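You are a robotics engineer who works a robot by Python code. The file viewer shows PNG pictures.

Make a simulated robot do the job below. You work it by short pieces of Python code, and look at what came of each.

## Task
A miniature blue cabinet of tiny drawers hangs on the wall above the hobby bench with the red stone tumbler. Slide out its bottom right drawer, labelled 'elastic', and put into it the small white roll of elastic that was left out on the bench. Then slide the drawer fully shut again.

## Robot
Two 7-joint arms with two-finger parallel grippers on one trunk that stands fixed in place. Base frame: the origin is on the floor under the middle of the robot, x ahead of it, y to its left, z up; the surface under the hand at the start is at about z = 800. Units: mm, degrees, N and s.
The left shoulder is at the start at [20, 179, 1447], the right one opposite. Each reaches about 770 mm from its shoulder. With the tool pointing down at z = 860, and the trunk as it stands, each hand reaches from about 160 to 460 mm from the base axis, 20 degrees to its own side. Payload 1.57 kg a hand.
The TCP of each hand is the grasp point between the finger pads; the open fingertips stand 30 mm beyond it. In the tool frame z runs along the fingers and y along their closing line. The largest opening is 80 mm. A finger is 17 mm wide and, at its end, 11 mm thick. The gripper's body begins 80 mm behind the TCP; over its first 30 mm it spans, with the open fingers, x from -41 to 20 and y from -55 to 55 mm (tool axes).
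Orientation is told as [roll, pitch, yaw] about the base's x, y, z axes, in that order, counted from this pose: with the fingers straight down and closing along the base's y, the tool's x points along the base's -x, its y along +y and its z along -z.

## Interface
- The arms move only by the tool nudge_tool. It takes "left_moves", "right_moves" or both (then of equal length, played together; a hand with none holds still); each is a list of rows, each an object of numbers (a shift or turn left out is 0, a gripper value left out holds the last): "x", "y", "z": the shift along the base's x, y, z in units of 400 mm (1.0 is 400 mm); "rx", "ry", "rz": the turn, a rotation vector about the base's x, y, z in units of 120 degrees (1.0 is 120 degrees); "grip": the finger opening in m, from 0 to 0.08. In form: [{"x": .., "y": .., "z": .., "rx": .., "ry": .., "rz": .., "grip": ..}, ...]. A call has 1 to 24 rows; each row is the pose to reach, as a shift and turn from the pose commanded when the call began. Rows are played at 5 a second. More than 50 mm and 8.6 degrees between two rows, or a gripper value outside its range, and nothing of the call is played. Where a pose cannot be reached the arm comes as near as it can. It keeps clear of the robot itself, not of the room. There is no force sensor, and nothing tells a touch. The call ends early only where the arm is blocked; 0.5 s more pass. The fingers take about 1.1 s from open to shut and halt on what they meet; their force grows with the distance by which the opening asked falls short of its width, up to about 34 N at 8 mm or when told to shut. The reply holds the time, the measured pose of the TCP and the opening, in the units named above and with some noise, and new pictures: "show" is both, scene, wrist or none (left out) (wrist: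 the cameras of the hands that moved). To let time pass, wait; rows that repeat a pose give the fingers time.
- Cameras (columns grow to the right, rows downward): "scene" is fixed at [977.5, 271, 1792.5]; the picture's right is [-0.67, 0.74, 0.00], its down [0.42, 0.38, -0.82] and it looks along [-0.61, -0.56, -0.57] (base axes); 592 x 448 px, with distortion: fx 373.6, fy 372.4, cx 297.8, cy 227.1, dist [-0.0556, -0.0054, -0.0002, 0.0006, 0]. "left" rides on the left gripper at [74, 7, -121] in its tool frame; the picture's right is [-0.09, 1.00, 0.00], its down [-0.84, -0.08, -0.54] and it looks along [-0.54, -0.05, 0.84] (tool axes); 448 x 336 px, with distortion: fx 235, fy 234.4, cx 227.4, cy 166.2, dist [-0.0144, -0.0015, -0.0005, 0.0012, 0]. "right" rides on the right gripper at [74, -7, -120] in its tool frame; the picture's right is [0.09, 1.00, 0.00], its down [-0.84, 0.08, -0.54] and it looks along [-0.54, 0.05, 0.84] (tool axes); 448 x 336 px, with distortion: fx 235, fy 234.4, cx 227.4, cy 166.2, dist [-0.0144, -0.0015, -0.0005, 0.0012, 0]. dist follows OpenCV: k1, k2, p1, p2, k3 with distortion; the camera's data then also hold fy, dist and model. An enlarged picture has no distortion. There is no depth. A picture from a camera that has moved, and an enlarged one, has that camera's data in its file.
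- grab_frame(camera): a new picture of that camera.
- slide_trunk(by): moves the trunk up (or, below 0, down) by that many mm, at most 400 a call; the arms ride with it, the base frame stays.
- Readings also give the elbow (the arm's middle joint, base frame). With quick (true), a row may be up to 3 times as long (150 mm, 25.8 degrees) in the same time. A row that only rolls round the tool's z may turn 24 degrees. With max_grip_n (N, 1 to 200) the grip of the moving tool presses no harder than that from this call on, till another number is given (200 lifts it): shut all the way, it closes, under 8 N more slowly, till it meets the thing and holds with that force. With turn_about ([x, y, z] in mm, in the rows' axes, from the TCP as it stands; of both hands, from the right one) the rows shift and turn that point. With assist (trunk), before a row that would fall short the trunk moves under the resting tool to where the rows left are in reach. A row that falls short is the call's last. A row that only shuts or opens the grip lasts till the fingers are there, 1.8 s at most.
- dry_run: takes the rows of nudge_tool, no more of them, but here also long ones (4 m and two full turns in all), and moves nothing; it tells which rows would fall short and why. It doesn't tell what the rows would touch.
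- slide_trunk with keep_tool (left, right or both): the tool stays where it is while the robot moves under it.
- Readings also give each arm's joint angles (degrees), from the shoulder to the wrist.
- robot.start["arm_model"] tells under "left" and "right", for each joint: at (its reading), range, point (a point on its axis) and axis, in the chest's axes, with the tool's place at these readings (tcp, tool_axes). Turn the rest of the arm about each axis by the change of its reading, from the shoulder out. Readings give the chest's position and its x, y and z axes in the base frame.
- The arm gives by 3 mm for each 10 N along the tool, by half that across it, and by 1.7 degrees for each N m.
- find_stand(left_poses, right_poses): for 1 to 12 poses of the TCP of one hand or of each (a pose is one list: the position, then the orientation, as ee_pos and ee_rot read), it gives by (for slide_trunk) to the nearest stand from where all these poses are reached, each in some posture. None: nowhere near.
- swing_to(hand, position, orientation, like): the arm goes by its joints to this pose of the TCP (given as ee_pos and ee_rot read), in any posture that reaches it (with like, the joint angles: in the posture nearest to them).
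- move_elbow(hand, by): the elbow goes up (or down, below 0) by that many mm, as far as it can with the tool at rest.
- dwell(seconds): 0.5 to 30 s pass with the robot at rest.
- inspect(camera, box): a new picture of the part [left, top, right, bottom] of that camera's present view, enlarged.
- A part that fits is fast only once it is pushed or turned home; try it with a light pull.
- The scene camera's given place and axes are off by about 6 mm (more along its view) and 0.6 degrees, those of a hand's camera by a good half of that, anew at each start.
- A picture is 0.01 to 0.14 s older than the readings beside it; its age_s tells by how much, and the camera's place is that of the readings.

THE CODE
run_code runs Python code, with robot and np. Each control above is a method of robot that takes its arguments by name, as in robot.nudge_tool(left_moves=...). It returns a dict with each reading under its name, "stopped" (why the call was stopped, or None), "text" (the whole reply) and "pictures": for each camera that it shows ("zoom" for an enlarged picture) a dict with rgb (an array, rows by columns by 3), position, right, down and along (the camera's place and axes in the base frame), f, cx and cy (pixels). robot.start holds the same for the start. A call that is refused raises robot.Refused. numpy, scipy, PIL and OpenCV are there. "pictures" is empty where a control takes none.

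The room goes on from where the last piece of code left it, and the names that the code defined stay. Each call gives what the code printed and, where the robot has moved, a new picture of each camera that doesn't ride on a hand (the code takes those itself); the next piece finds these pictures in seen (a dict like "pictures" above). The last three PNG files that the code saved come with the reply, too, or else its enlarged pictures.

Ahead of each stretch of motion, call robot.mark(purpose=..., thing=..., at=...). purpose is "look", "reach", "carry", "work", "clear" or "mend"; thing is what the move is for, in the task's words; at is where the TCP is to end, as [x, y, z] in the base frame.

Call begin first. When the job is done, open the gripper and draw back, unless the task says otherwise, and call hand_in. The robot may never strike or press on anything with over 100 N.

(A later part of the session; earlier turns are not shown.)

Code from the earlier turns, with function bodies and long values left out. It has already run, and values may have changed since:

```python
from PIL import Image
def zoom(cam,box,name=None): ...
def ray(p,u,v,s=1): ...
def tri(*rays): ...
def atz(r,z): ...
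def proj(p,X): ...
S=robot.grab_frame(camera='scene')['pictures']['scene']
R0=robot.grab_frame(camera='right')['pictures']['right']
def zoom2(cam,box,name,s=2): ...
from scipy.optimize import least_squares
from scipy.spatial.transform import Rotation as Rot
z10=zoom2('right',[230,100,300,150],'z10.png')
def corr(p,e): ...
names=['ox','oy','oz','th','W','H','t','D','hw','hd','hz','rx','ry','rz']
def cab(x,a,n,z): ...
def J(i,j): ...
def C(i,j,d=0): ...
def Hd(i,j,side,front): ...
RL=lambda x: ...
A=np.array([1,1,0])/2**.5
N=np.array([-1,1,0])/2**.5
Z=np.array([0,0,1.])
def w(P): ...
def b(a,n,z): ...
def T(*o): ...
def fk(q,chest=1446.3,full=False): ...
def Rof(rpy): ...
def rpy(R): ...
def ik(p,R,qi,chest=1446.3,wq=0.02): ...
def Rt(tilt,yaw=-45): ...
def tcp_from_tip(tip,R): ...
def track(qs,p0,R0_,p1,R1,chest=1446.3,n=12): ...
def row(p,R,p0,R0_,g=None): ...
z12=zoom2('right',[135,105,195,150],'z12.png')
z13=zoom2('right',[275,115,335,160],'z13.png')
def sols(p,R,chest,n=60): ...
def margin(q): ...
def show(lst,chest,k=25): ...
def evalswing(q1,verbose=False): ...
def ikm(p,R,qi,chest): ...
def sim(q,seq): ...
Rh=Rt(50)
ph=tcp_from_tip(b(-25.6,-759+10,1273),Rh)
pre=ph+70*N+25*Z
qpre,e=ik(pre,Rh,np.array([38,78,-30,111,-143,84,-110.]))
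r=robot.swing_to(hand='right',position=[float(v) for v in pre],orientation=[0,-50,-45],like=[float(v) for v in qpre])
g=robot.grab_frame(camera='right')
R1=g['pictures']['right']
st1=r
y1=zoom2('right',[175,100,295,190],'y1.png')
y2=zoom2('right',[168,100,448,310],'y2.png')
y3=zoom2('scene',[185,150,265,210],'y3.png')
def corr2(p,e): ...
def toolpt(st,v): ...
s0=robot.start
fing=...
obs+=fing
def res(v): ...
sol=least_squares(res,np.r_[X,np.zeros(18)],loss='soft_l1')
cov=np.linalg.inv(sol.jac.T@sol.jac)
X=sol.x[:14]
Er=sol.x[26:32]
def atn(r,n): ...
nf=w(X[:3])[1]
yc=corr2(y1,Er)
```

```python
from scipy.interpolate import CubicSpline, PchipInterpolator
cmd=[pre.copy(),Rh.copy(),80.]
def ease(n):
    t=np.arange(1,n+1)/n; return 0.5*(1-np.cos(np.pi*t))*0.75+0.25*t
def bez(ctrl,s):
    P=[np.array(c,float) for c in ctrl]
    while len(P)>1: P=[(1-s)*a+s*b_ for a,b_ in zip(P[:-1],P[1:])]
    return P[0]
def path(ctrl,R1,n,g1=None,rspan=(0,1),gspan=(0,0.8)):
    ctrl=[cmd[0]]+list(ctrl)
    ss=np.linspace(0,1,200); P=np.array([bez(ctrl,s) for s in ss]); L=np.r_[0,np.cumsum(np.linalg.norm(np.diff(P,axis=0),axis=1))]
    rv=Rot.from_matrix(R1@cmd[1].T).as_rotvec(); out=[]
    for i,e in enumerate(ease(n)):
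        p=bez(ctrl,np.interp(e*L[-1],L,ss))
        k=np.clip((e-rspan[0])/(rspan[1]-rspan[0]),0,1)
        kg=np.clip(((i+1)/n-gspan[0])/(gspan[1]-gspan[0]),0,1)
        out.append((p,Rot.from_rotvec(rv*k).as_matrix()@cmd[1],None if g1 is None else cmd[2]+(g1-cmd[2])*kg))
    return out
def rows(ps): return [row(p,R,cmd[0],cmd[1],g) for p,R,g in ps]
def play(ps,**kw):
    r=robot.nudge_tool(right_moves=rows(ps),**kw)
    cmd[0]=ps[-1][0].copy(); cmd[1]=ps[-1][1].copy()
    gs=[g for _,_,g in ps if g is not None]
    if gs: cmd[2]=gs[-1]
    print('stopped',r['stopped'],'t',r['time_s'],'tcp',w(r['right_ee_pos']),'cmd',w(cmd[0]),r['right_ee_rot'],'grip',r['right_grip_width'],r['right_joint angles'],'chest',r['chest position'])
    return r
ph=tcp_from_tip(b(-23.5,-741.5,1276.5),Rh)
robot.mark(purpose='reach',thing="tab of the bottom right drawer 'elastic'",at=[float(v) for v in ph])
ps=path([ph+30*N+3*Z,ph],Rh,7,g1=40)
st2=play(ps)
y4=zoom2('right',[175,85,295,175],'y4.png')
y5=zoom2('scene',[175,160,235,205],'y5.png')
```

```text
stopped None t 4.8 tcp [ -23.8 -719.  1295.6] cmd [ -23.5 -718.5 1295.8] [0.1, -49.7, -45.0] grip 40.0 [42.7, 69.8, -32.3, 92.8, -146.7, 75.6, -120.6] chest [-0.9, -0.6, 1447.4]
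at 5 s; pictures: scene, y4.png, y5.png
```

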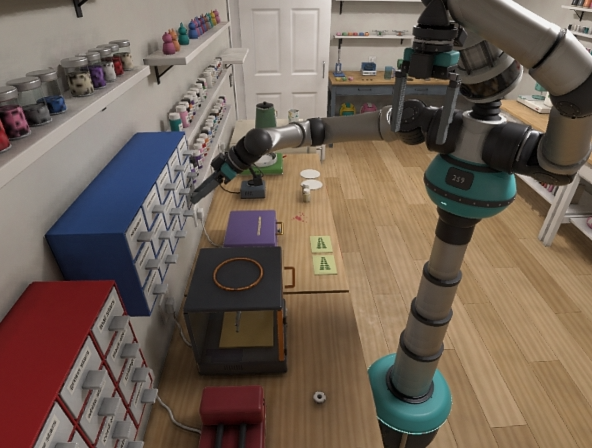

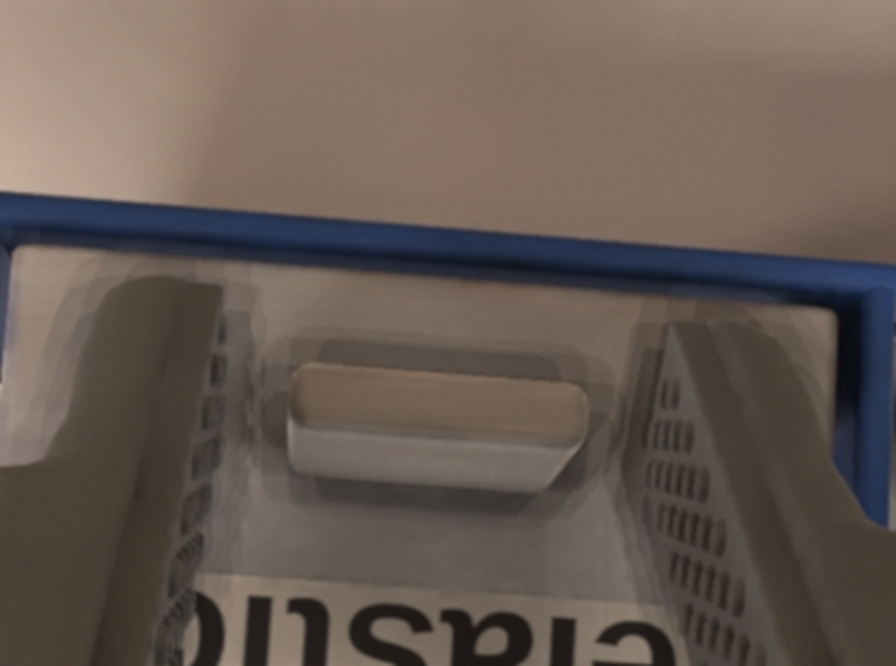

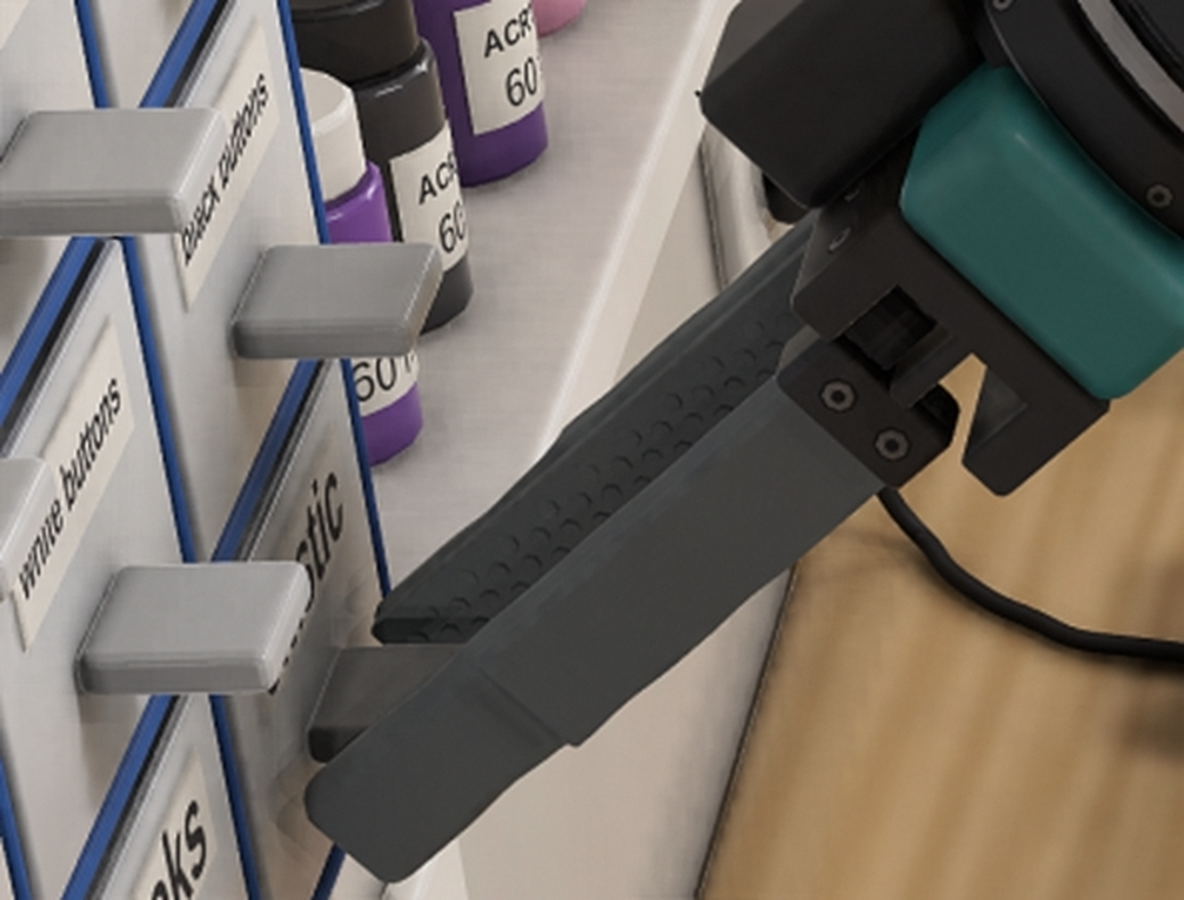

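```python
PULL=74
robot.mark(purpose='work',thing="bottom right drawer 'elastic': slide out",at=[float(v) for v in ph+PULL*N])
st3=play([(cmd[0],cmd[1],0)],max_grip_n=12)
if 20<st3['right_grip_width']<28:
    st4=play(path([ph+PULL*N],Rh,10))
y6=zoom2('right',[120,60,340,225],'y6.png')
y7=zoom2('scene',[175,155,255,215],'y7.png')
```

```text
stopped None t 6.4 tcp [ -23.2 -718.1 1295.4] cmd [ -23.5 -718.5 1295.8] [0.1, -49.7, -45.1] grip 25.7 [42.7, 69.8, -32.3, 92.9, -146.8, 75.6, -120.5] chest [-1.3, -1.0, 1447.4]
stopped None t 8.7 tcp [ -23.2 -644.  1295.7] cmd [ -23.5 -644.5 1295.8] [0.1, -50.0, -45.3] grip 25.7 [34.0, 79.8, -31.7, 113.7, -144.7, 81.6, -104.9] chest [-1.0, -0.7, 1447.4]
at 9 s; pictures: scene, y6.png, y7.png
```

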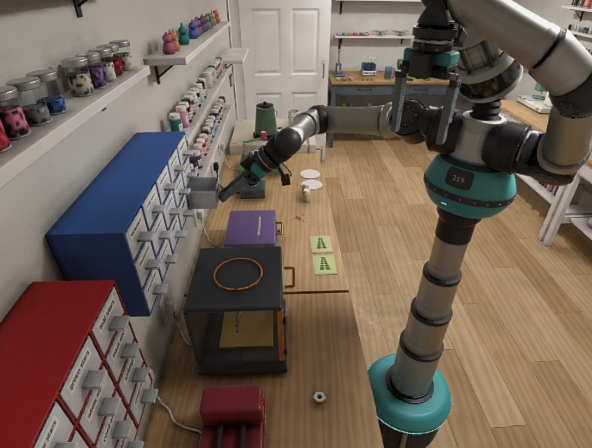

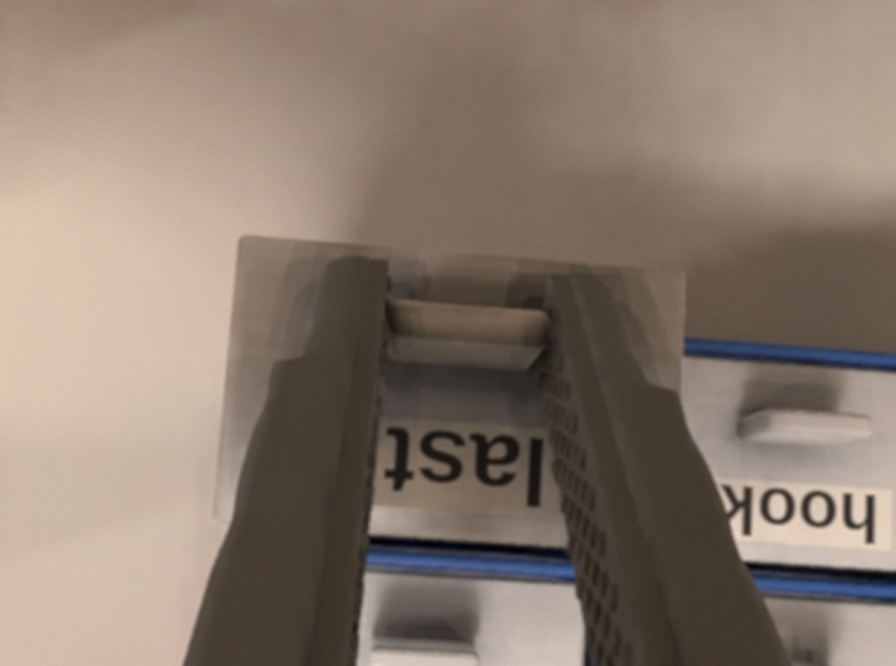

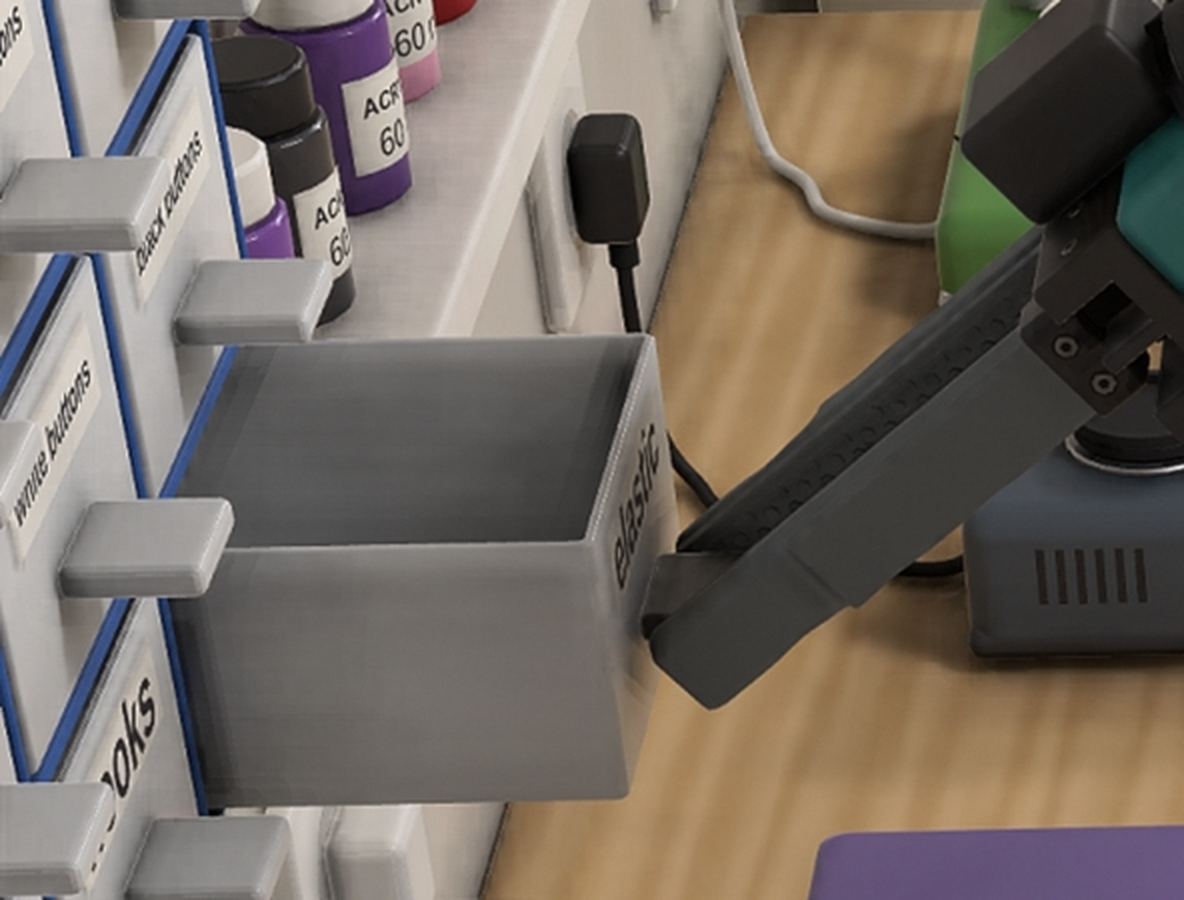

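```python
print('roll',w(X[11:14]))
Rp=Rt(30); DZ=-160
roll=X[11:14].copy()
pp=tcp_from_tip(np.array([roll[0],roll[1],808.])-4*N,Rp)
above=pp+75*Z+30*N
ps=path([cmd[0]+110*N+5*Z,b(200,-470,1290),above-DZ*Z],Rp,16,g1=58)
print([w(p).round().tolist() for p,_,_ in ps])
print(robot.dry_run(right_moves=rows(ps)+[row(pp-DZ*Z,Rp,cmd[0],cmd[1]),row(pp-(DZ+15)*Z,Rp,cmd[0],cmd[1])])['text'])
print(max(np.linalg.norm(a[0]-b_[0]) for a,b_ in zip(ps[:-1],ps[1:])))
```

```text
roll [ 288.7 -413.7  818. ]
[[-23.0, -633.0, 1296.0], [-18.0, -615.0, 1297.0], [-6.0, -592.0, 1296.0], [14.0, -568.0, 1293.0], [41.0, -544.0, 1287.0], [73.0, -521.0, 1278.0], [108.0, -498.0, 1263.0], [143.0, -477.0, 1244.0], [176.0, -457.0, 1221.0], [206.0, -438.0, 1195.0], [231.0, -422.0, 1167.0], [251.0, -407.0, 1140.0], [266.0, -394.0, 1116.0], [277.0, -384.0, 1095.0], [285.0, -377.0, 1079.0], [289.0, -373.0, 1069.0]]
every row is in reach
45.13155535521954
at 9 s; pictures: scene
```

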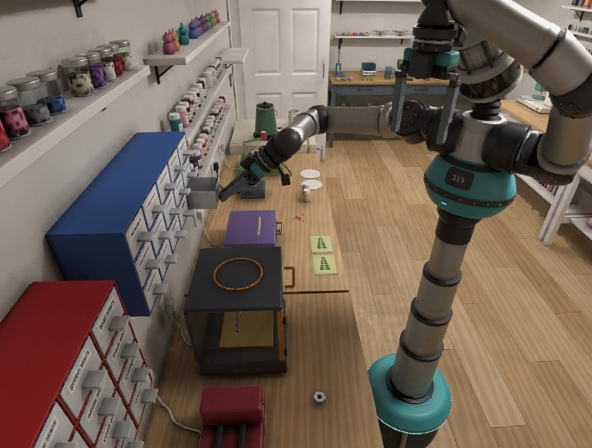

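```python
robot.mark(purpose='clear',thing="tab of the 'elastic' drawer",at=[float(v) for v in cmd[0]+40*N])
r=play([(cmd[0],cmd[1],44)])
robot.mark(purpose='reach',thing="small white roll of elastic",at=[float(v) for v in pp])
ps=path([cmd[0]+140*N+5*Z,b(200,-470,1290),above-DZ*Z],Rp,17,g1=60)
st5=play(ps)
R2=robot.grab_frame(camera='right')['pictures']['right']
Image.fromarray(R2['rgb']).resize((896,672),Image.LANCZOS).save('r2.png')
y8=zoom2('scene',[175,155,255,215],'y8.png')
u=proj(corr2(R2,Er),roll)[0]; print(u)
y9=zoom2('right',[int(u[0]-40),max(0,int(u[1]-30)),int(u[0]+40),max(0,int(u[1]-30))+60],'y9.png')
```

```text
stopped None t 9.5 tcp [ -22.8 -645.  1295.9] cmd [ -23.5 -644.5 1295.8] [0.1, -50.0, -45.3] grip 43.9 [34.2, 79.5, -31.8, 113.6, -144.9, 81.9, -105.0] chest [-1.0, -0.7, 1447.4]
stopped None t 13.4 tcp [ 287.  -371.6 1070. ] cmd [ 288.7 -372.7 1069. ] [-0.1, -30.2, -44.8] grip 60.9 [67.6, 13.5, -97.6, 80.9, -136.8, 89.3, -59.6] chest [0.1, 0.6, 1446.5]
[238.   -4.9]
at 13 s; pictures: scene, r2.png, y8.png, y9.png
```

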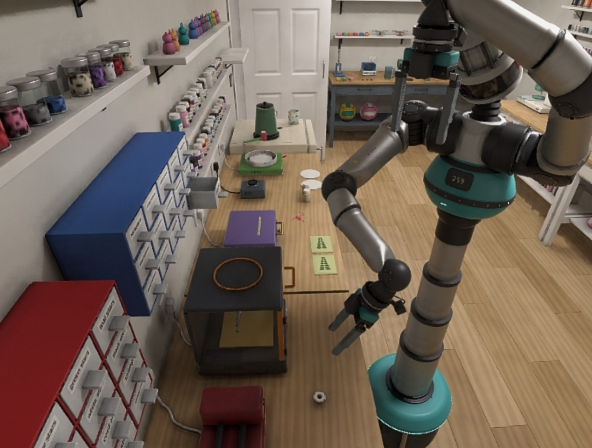

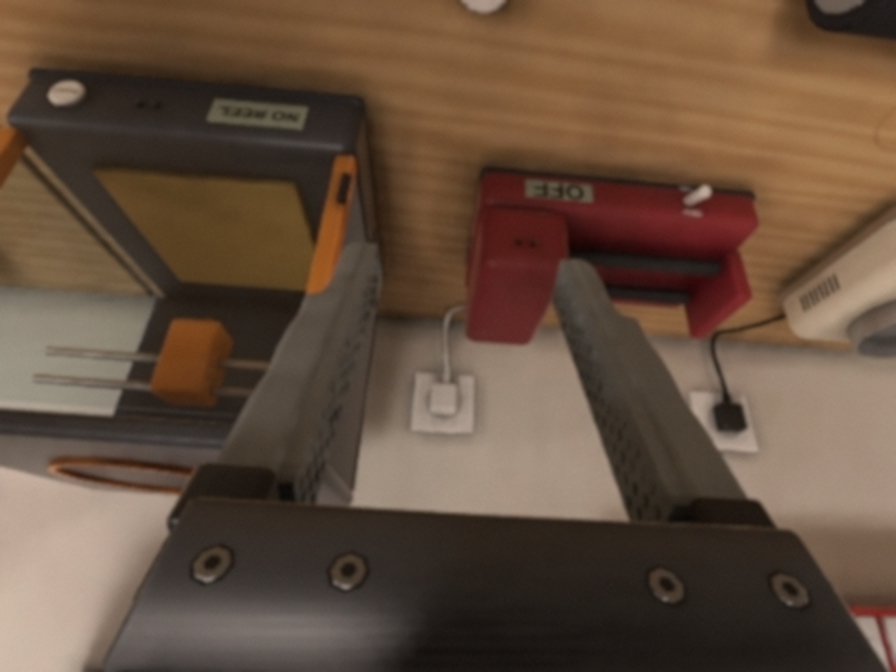

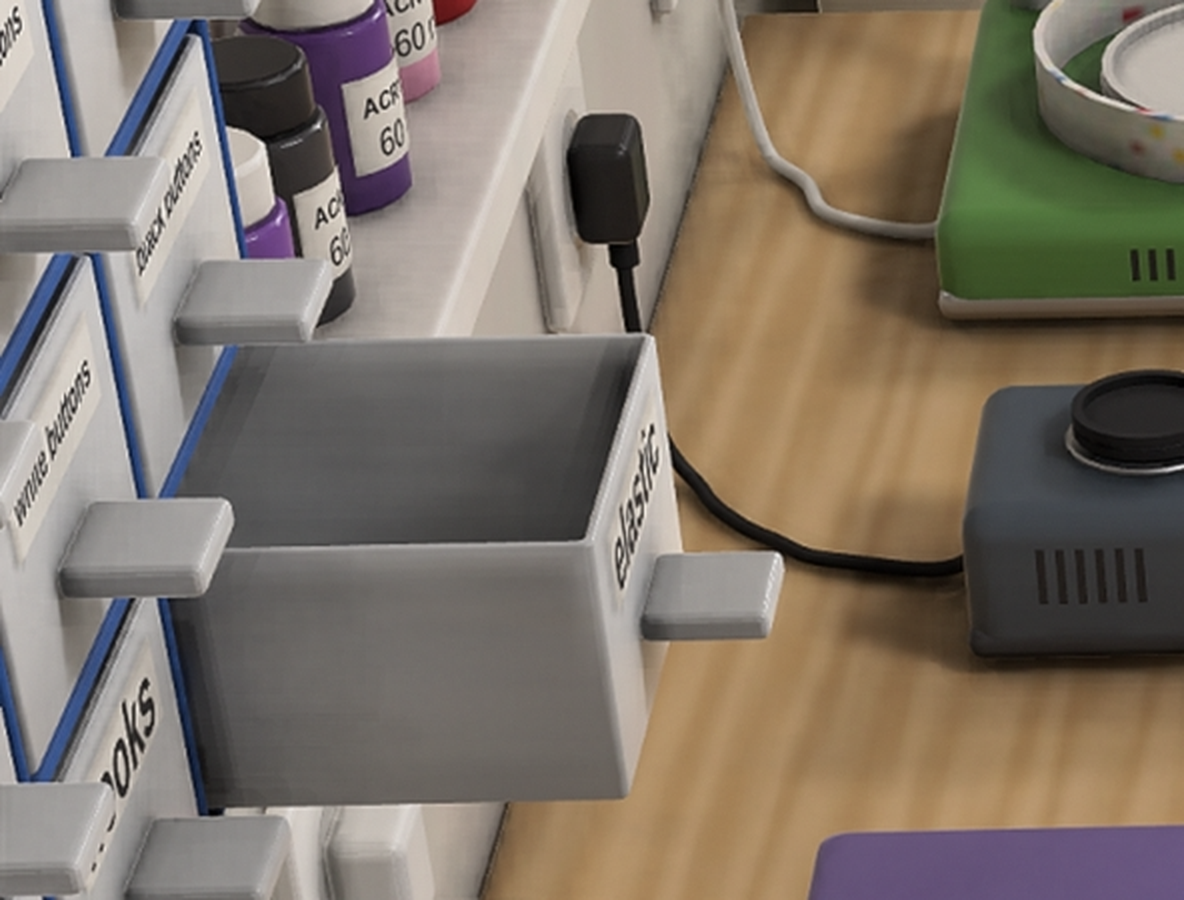

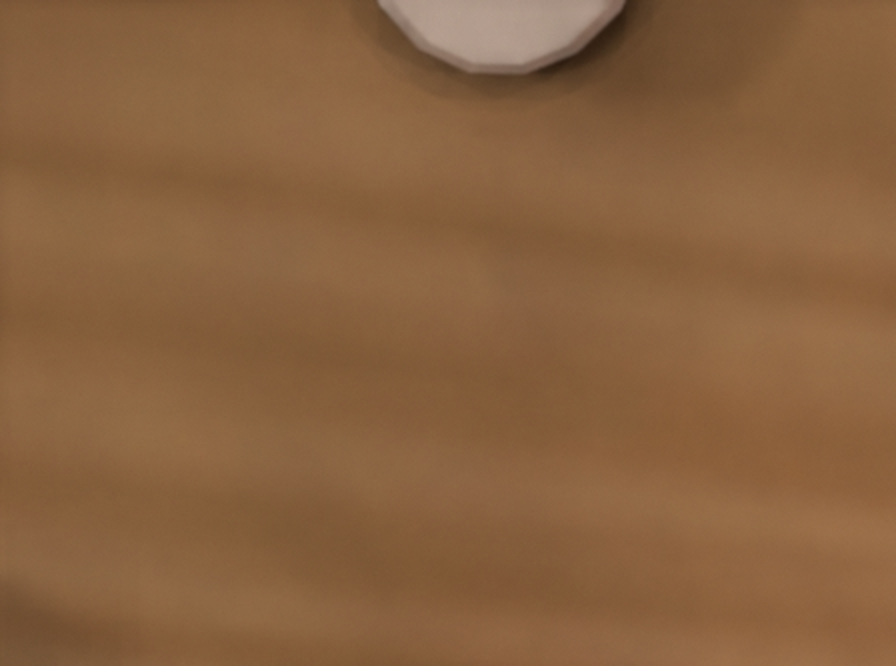

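```python
robot.mark(purpose='reach',thing="small white roll of elastic",at=[float(v) for v in pp])
st6=robot.slide_trunk(by=DZ); print(st6['text'])
cmd[0]=cmd[0]+DZ*Z
R3=robot.grab_frame(camera='right')['pictures']['right']
Image.fromarray(R3['rgb']).resize((896,672),Image.LANCZOS).save('r3.png')
u=proj(corr2(R3,Er),roll)[0]; print(u)
y10=zoom2('right',[int(u[0]-48),max(0,int(u[1]-36)),int(u[0]+48),max(0,int(u[1]-36))+72],'y10.png')
y11=zoom2('scene',[290,350,380,418],'y11.png')
```

```text
time_s: 15.8
left_ee_pos: [337.8, -16.5, 1404.4]
left_ee_rot: [0.0, 0.1, 0.0]
left_grip_width: 80.1
left_joint angles: [132.4, 9.0, -83.9, 67.4, -53.1, 115.1, -110.7]
left_elbow: [233.7, 197.8, 1487.6]
right_ee_pos: [466.1, -60.8, 909.7]
right_ee_rot: [-0.1, -30.2, -44.8]
right_grip_width: 60.9
right_joint angles: [67.5, 13.6, -97.6, 80.9, -136.9, 89.1, -59.6]
right_elbow: [286.3, -220.7, 1173.5]
trunk travel left (down, up): [-340.0, 230.0]
chest position: [0.1, -0.3, 1286.7]
chest axes: [[1.0, 0.0, 0.0001], [0.0, 1.0, -0.0001], [-0.0001, 0.0001, 1.0]]
[232.4  93.4]
at 16 s; pictures: scene, r3.png, y10.png, y11.png
```

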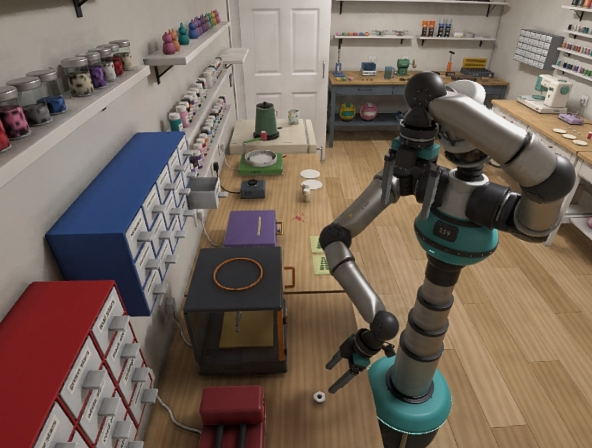

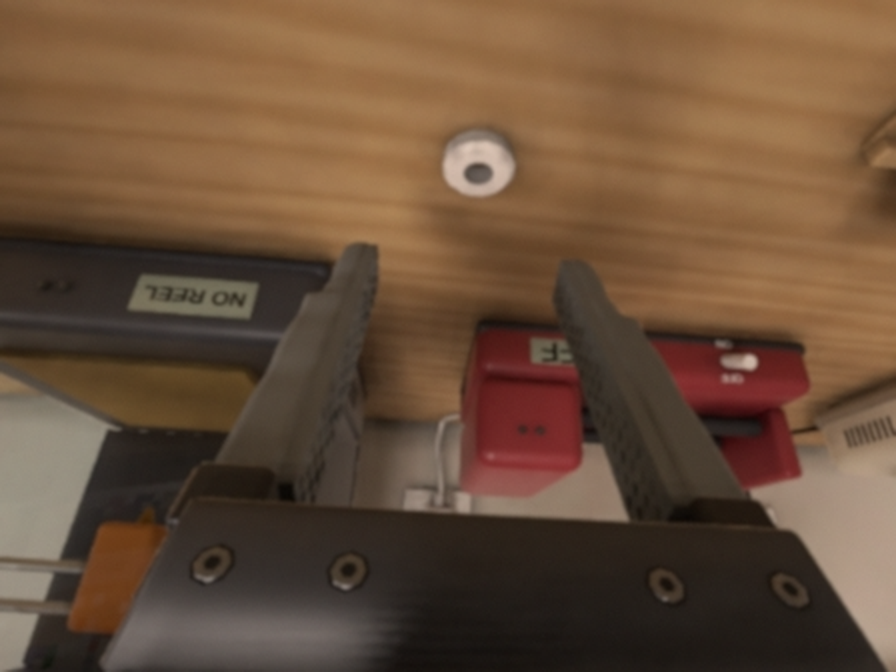

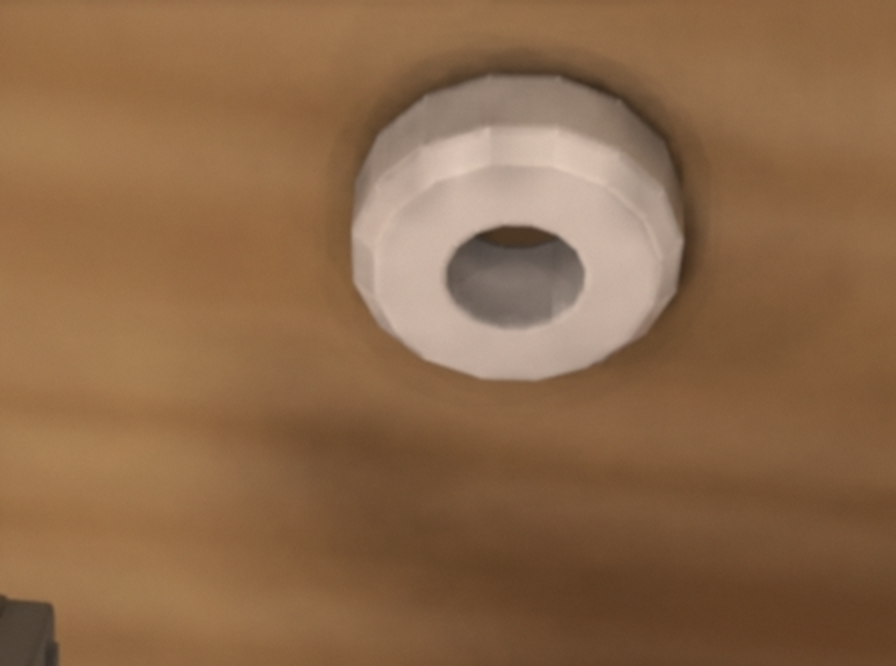

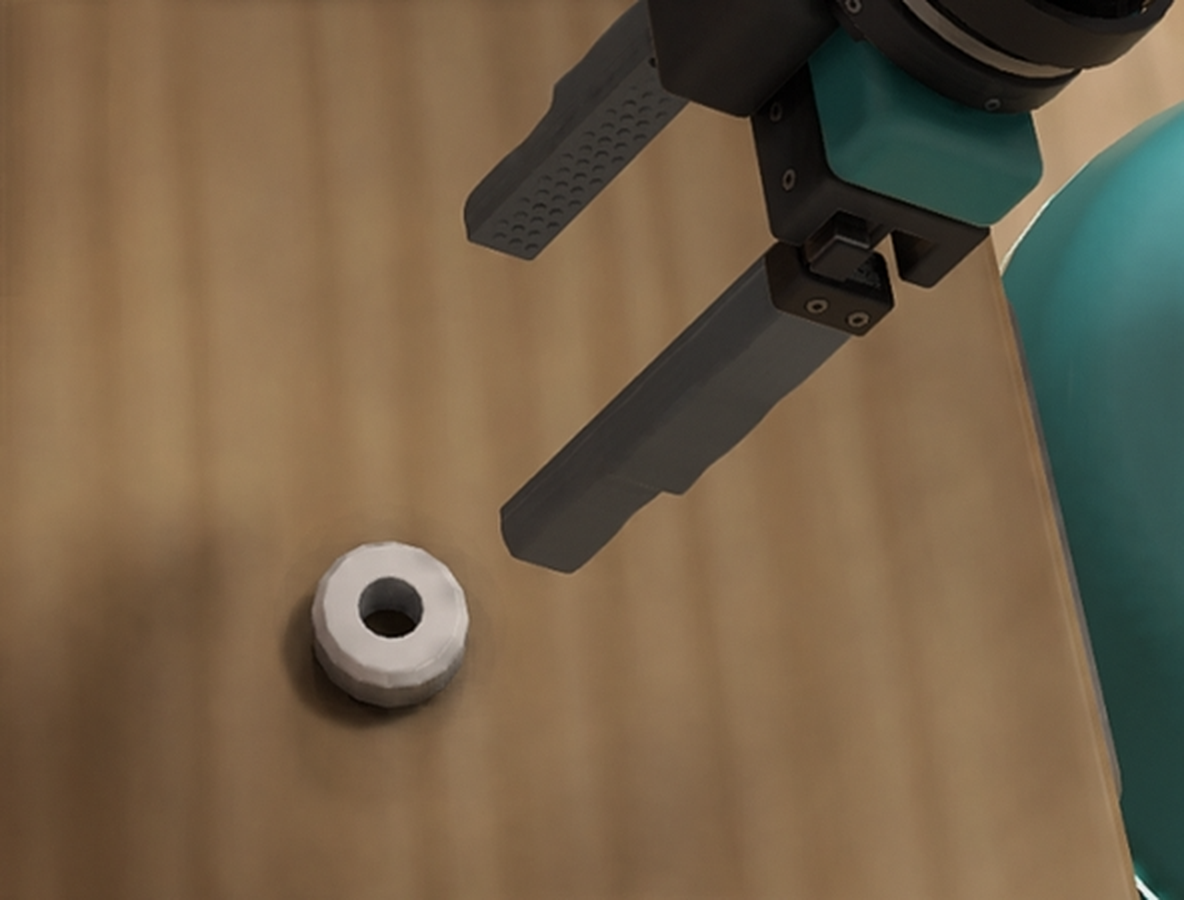

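```python
RB=lambda x:x[11:14]
obs=[o for o in obs if not(o[1] is R0)]
obs+=[('r',y10,2,515,276,RL),('s',y11,2,391,607,RL),('r',z10,2,474,341,RL),
('s',y11,2,468,238,toolpt(st6,[-8.3,-30.4,30])),('s',y11,2,531,261,toolpt(st6,[8.3,-30.4,30]))]
sol=least_squares(res,sol.x,loss='soft_l1')
cov=np.linalg.inv(sol.jac.T@sol.jac)
for n_,v_,s_ in zip(names,sol.x,np.sqrt(np.diag(cov))): print(n_,round(v_,2),round(s_,2),end=' | ')
print(np.round(sol.x[14:].reshape(3,6),2).tolist()); print(res(sol.x)[:-18].reshape(-1,2)[-6:].T)
X=sol.x[:14]; Es=sol.x[14:20]; El=sol.x[20:26]; Er=sol.x[26:32]
roll=X[11:14].copy(); print('roll top',w(roll),'handle',w(Hd(0,0,0,1)(X)),'origin',w(X[:3]))
yc=corr2(y10,Er)
print('dia',np.linalg.norm(atz(ray(yc,352,250,2),roll[2]-2.5)-atz(ray(yc,684,255,2),roll[2]-2.5)))
far=atz(ray(yc,513,327,2),roll[2]); print('hole far top',w(far),'hole far bottom',w(atn(ray(yc,517,247,2),far@N)))
near=atz(ray(yc,524,126,2),roll[2]-2.5); print('near',w(near),w(atn(ray(yc,524,75,2),near@N)))
sc=corr2(y11,Es); f2=atz(ray(sc,390,577,2),roll[2]); o,d=ray(sc,389,610,2); print('scene hole bottom',w(o+d*(f2@A-o@A)/(d@A)))
```

```text
ox 482.66 0.67 | oy -580.17 0.74 | oz 1260.01 0.39 | th 45.01 0.14 | W 91.12 0.3 | H 61.33 0.26 | t 4.19 1.21 | D 125.29 0.93 | hw 25.34 0.32 | hd 24.47 0.47 | hz 23.66 0.27 | rx 499.88 1.01 | ry -83.46 0.88 | rz 810.05 1.31 | [[3.06, 4.54, 14.97, 0.14, -0.19, -0.15], [1.18, -0.32, 1.97, 0.05, 0.55, 0.32], [-3.0, -2.44, 3.6, -0.67, -0.12, 0.33]]
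[[ 0.8 -0.4 -0.3  1.6 -0.1  0.1]
 [-0.7  0.3  0.8 -2.1 -0.3 -0.6]]
roll top [ 294.5 -412.5  810. ] handle [ -23.4 -727.1 1283.7] origin [ -69.  -751.5 1260. ]
dia 33.58166735540021
hole far top [ 295.2 -419.3  810. ] hole far bottom [ 295.4 -419.3  798.7]
near [ 293.4 -395.9  807.5] [ 293.2 -395.9  800.7]
scene hole bottom [ 286.2 -411.3  797.3]
at 16 s; pictures: none, as the robot has not moved
```

```python
pp=tcp_from_tip(b(294.3,-417.2,804.5),Rp)
robot.mark(purpose='reach',thing="small white roll of elastic",at=[float(v) for v in pp])
ps=path([pp+35*Z+6*N,pp],Rp,8,g1=52)
print(robot.dry_run(right_moves=rows(ps))['text'])
st7=play(ps)
y12=zoom2('right',[175,85,295,175],'y12.png')
y13=zoom2('scene',[295,372,355,417],'y13.png')
```

```text
every row is in reach
stopped None t 17.8 tcp [ 292.8 -402.3  830.4] cmd [ 294.3 -402.2  830.5] [0.2, -30.1, -45.2] grip 51.9 [60.7, 8.0, -100.7, 59.8, -140.1, 74.1, -64.5] chest [0.2, -0.5, 1286.6]
at 18 s; pictures: scene, y12.png, y13.png
```

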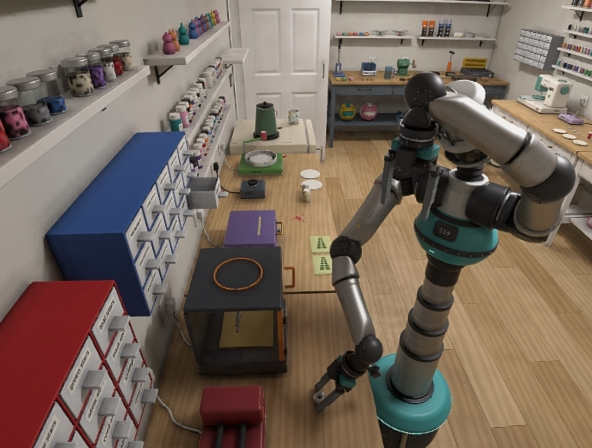

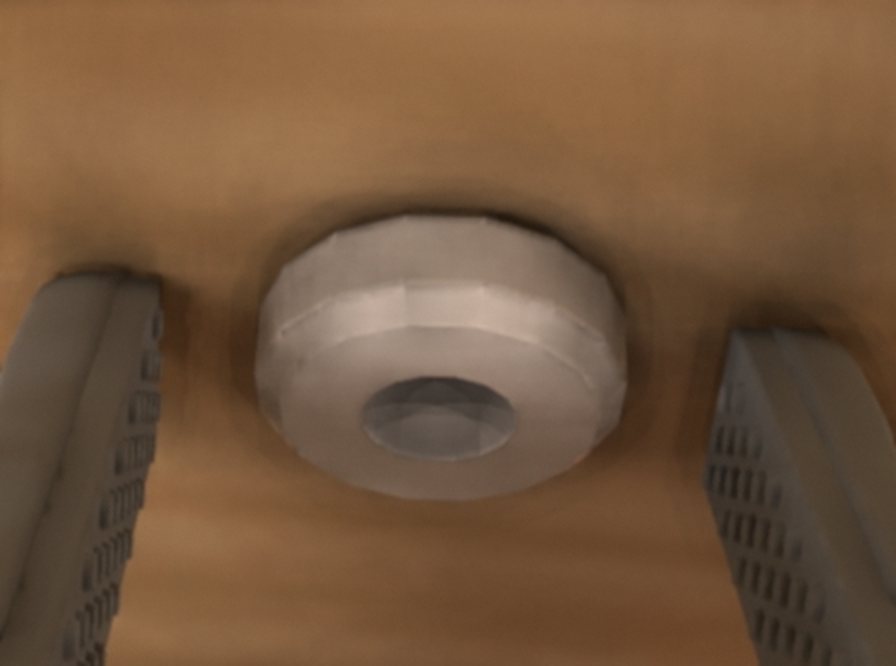

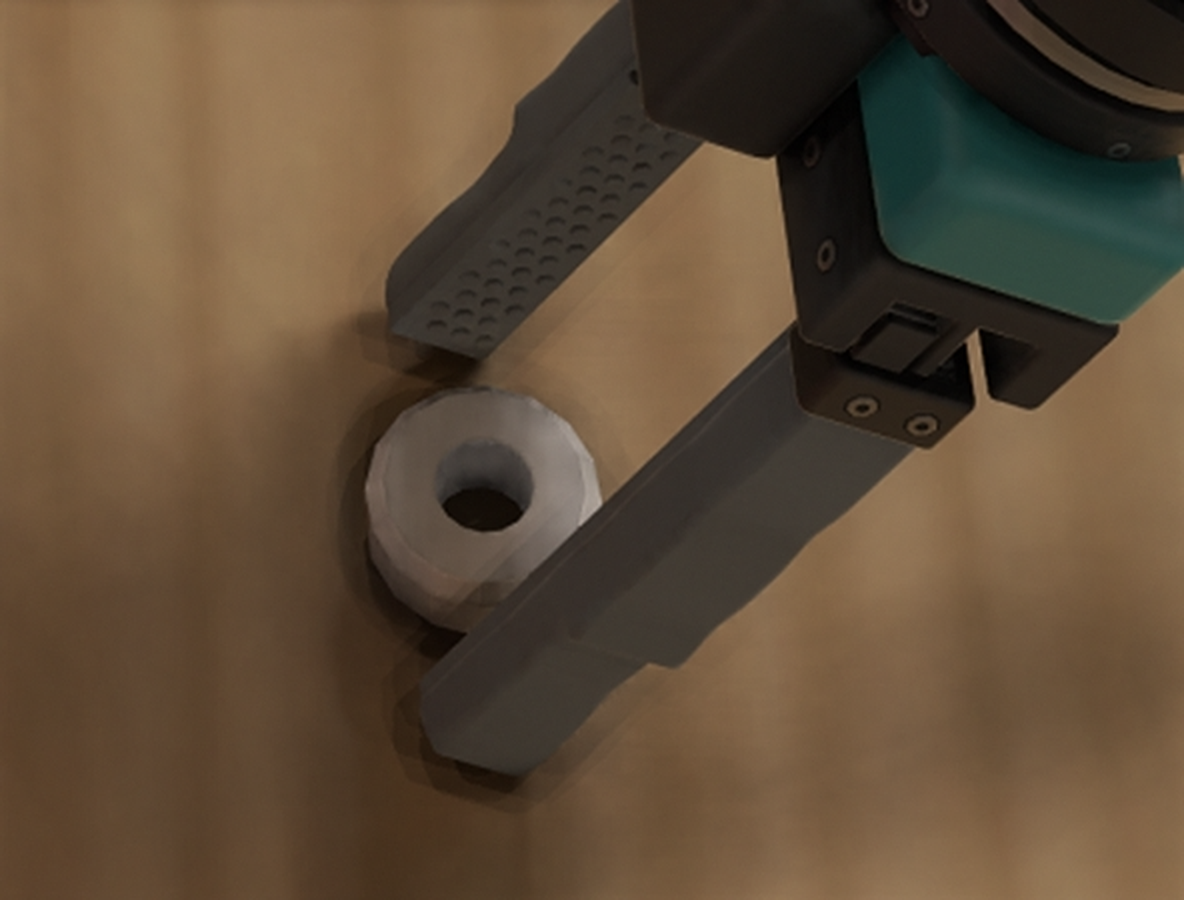

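```python
st8=play([(cmd[0],cmd[1],0)],max_grip_n=12)
y14=zoom2('right',[175,85,295,175],'y14.png')
if 28<st8['right_grip_width']<37:
    robot.mark(purpose='carry',thing="small white roll of elastic",at=[float(v) for v in tcp_from_tip(b(-23.4,-724,1274),Rp)])
    st9=robot.slide_trunk(by=-DZ); print(st9['text']); cmd[0]=cmd[0]-DZ*Z
    y15=zoom2('right',[175,85,295,175],'y15.png')
    u=proj(corr2(S,Es),np.array(st9['right_ee_pos'])+25*Rp[:,2])[0]
    y16=zoom2('scene',[int(u[0]-30),int(u[1]-25),int(u[0]+30),int(u[1]+20)],'y16.png')
```

```text
stopped None t 19.6 tcp [ 292.6 -402.2  830.4] cmd [ 294.3 -402.2  830.5] [0.2, -30.1, -45.2] grip 33.4 [60.8, 8.1, -100.8, 59.9, -140.1, 74.2, -64.4] chest [0.2, -0.4, 1286.6]
time_s: 22.1
left_ee_pos: [339.2, -16.0, 1564.2]
left_ee_rot: [0.1, 0.1, 0.0]
left_grip_width: 80.1
left_joint angles: [132.1, 9.2, -83.8, 67.9, -53.2, 114.9, -110.5]
left_elbow: [235.4, 195.5, 1648.9]
right_ee_pos: [491.2, -76.2, 990.1]
right_ee_rot: [0.2, -30.1, -45.2]
right_grip_width: 33.4
right_joint angles: [60.6, 7.8, -100.8, 59.2, -140.2, 73.9, -64.6]
right_elbow: [272.5, -188.3, 1296.4]
trunk travel left (down, up): [-500.0, 70.0]
chest position: [0.2, 0.6, 1447.7]
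chest axes: [[1.0, 0.0, -0.0001], [0.0, 1.0, 0.0001], [0.0001, -0.0001, 1.0]]
at 22 s; pictures: scene, y14.png, y15.png, y16.png
```

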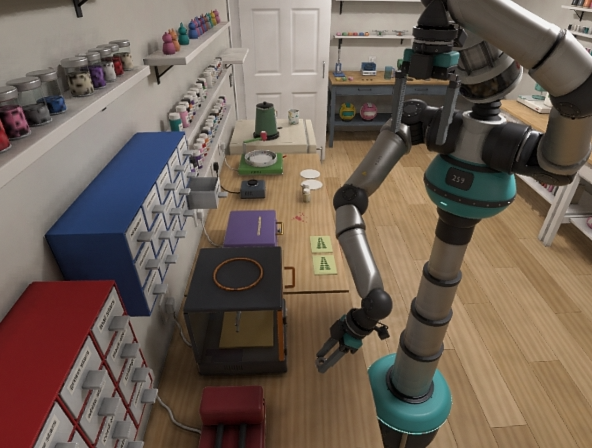

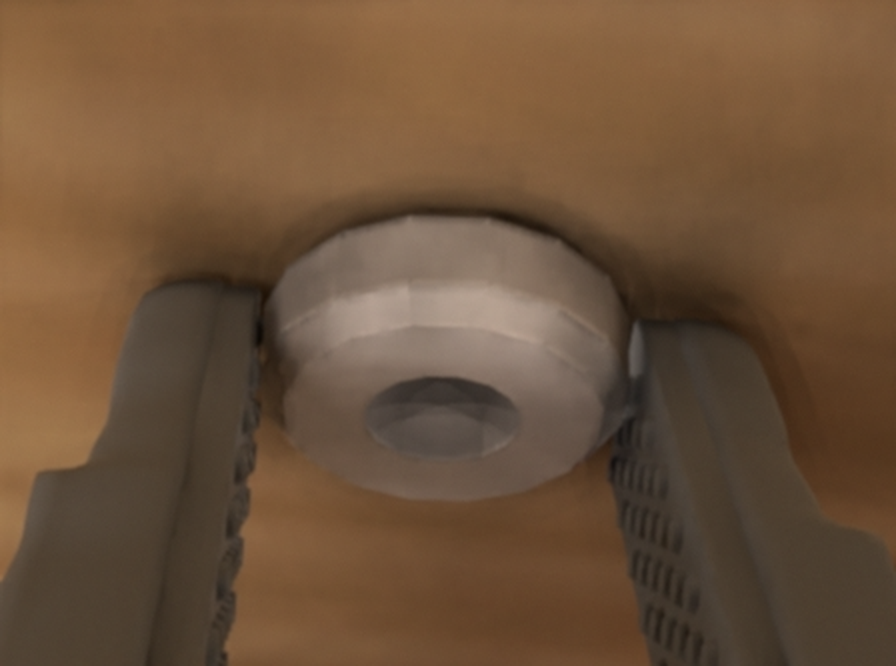

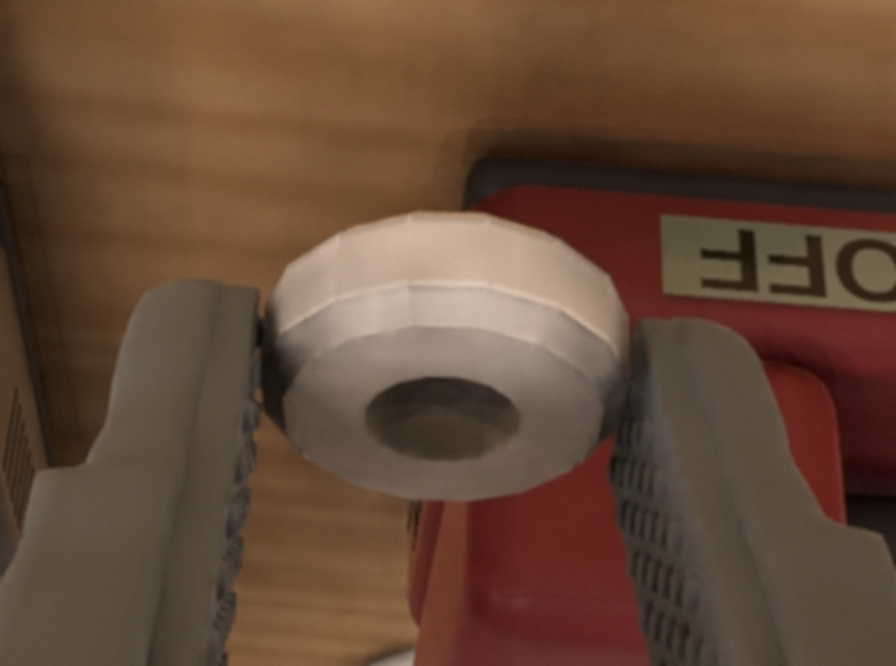

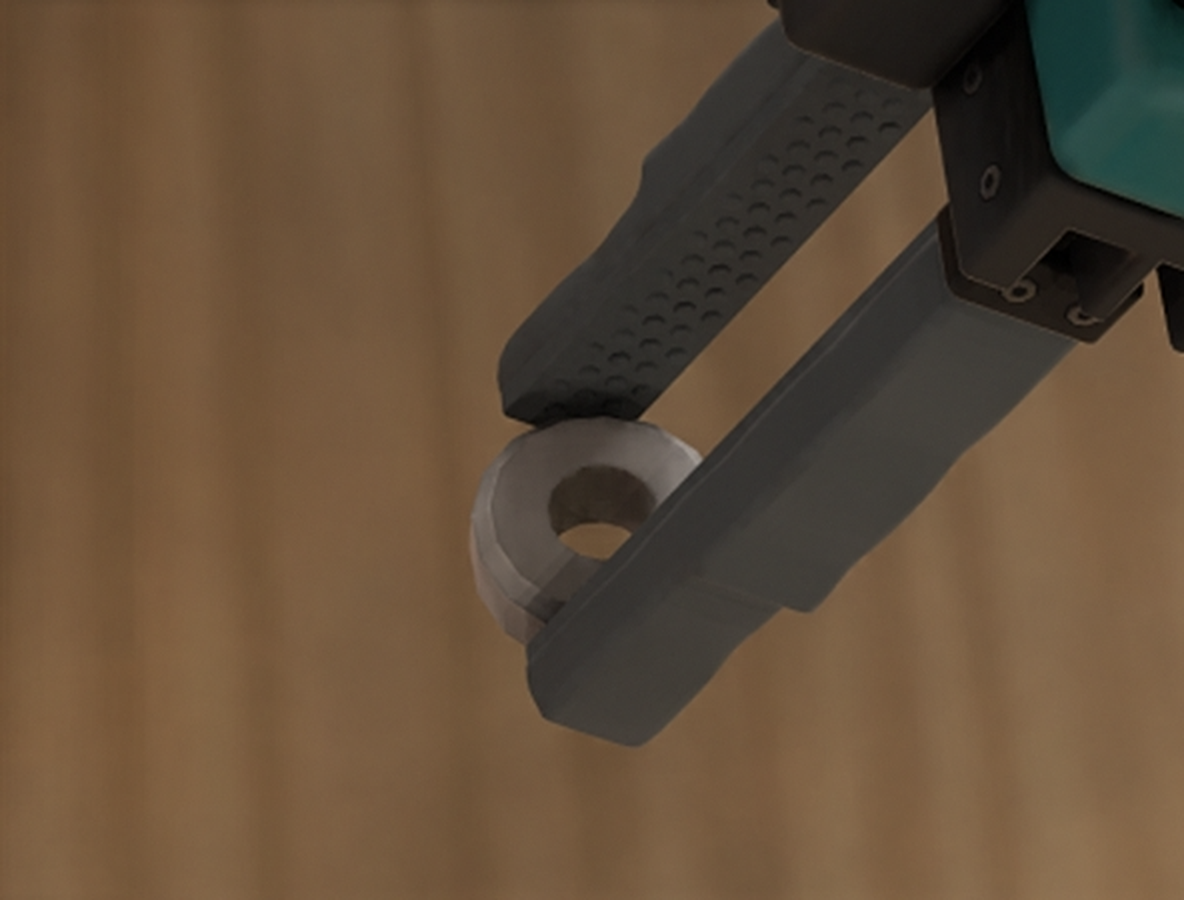

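```python
Rd=Rp
pa=tcp_from_tip(b(-23.4,-688,1346),Rd)
ps=path([b(230,-430,1230),b(-23.4,-520,1400),pa],Rd,19)
print([w(p).round().tolist() for p,_,_ in ps],max(np.linalg.norm(a[0]-b_[0]) for a,b_ in zip(ps[:-1],ps[1:])))
pd=tcp_from_tip(b(-23.4,-724,1272),Rd)
t=robot.dry_run(right_moves=rows(ps)+[row(pd,Rd,cmd[0],cmd[1])])['text']; print(t)
if t.startswith('every row'):
    robot.mark(purpose='carry',thing="small white roll of elastic",at=[float(v) for v in pd])
    st10=play(ps)
    y17=zoom2('right',[120,20,360,200],'y17.png')
    y18=zoom2('scene',[170,135,270,215],'y18.png')
```

```text
[[291.0, -404.0, 1001.0], [286.0, -406.0, 1018.0], [278.0, -409.0, 1040.0], [267.0, -414.0, 1067.0], [252.0, -420.0, 1097.0], [234.0, -428.0, 1130.0], [211.0, -438.0, 1164.0], [186.0, -449.0, 1199.0], [158.0, -464.0, 1233.0], [128.0, -480.0, 1265.0], [98.0, -499.0, 1294.0], [69.0, -520.0, 1320.0], [41.0, -544.0, 1341.0], [18.0, -570.0, 1358.0], [-1.0, -596.0, 1368.0], [-14.0, -622.0, 1374.0], [-20.0, -644.0, 1375.0], [-23.0, -662.0, 1374.0], [-23.0, -673.0, 1372.0]] 46.66842485558849
every row is in reach
stopped None t 26.3 tcp [ -25.6 -673.7 1372.7] cmd [ -23.4 -673.  1372. ] [-0.1, -30.0, -44.8] grip 33.4 [97.6, 73.0, -78.7, 85.7, -114.2, 91.6, -126.6] chest [0.3, 0.6, 1447.6]
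at 26 s; pictures: scene, y17.png, y18.png
```

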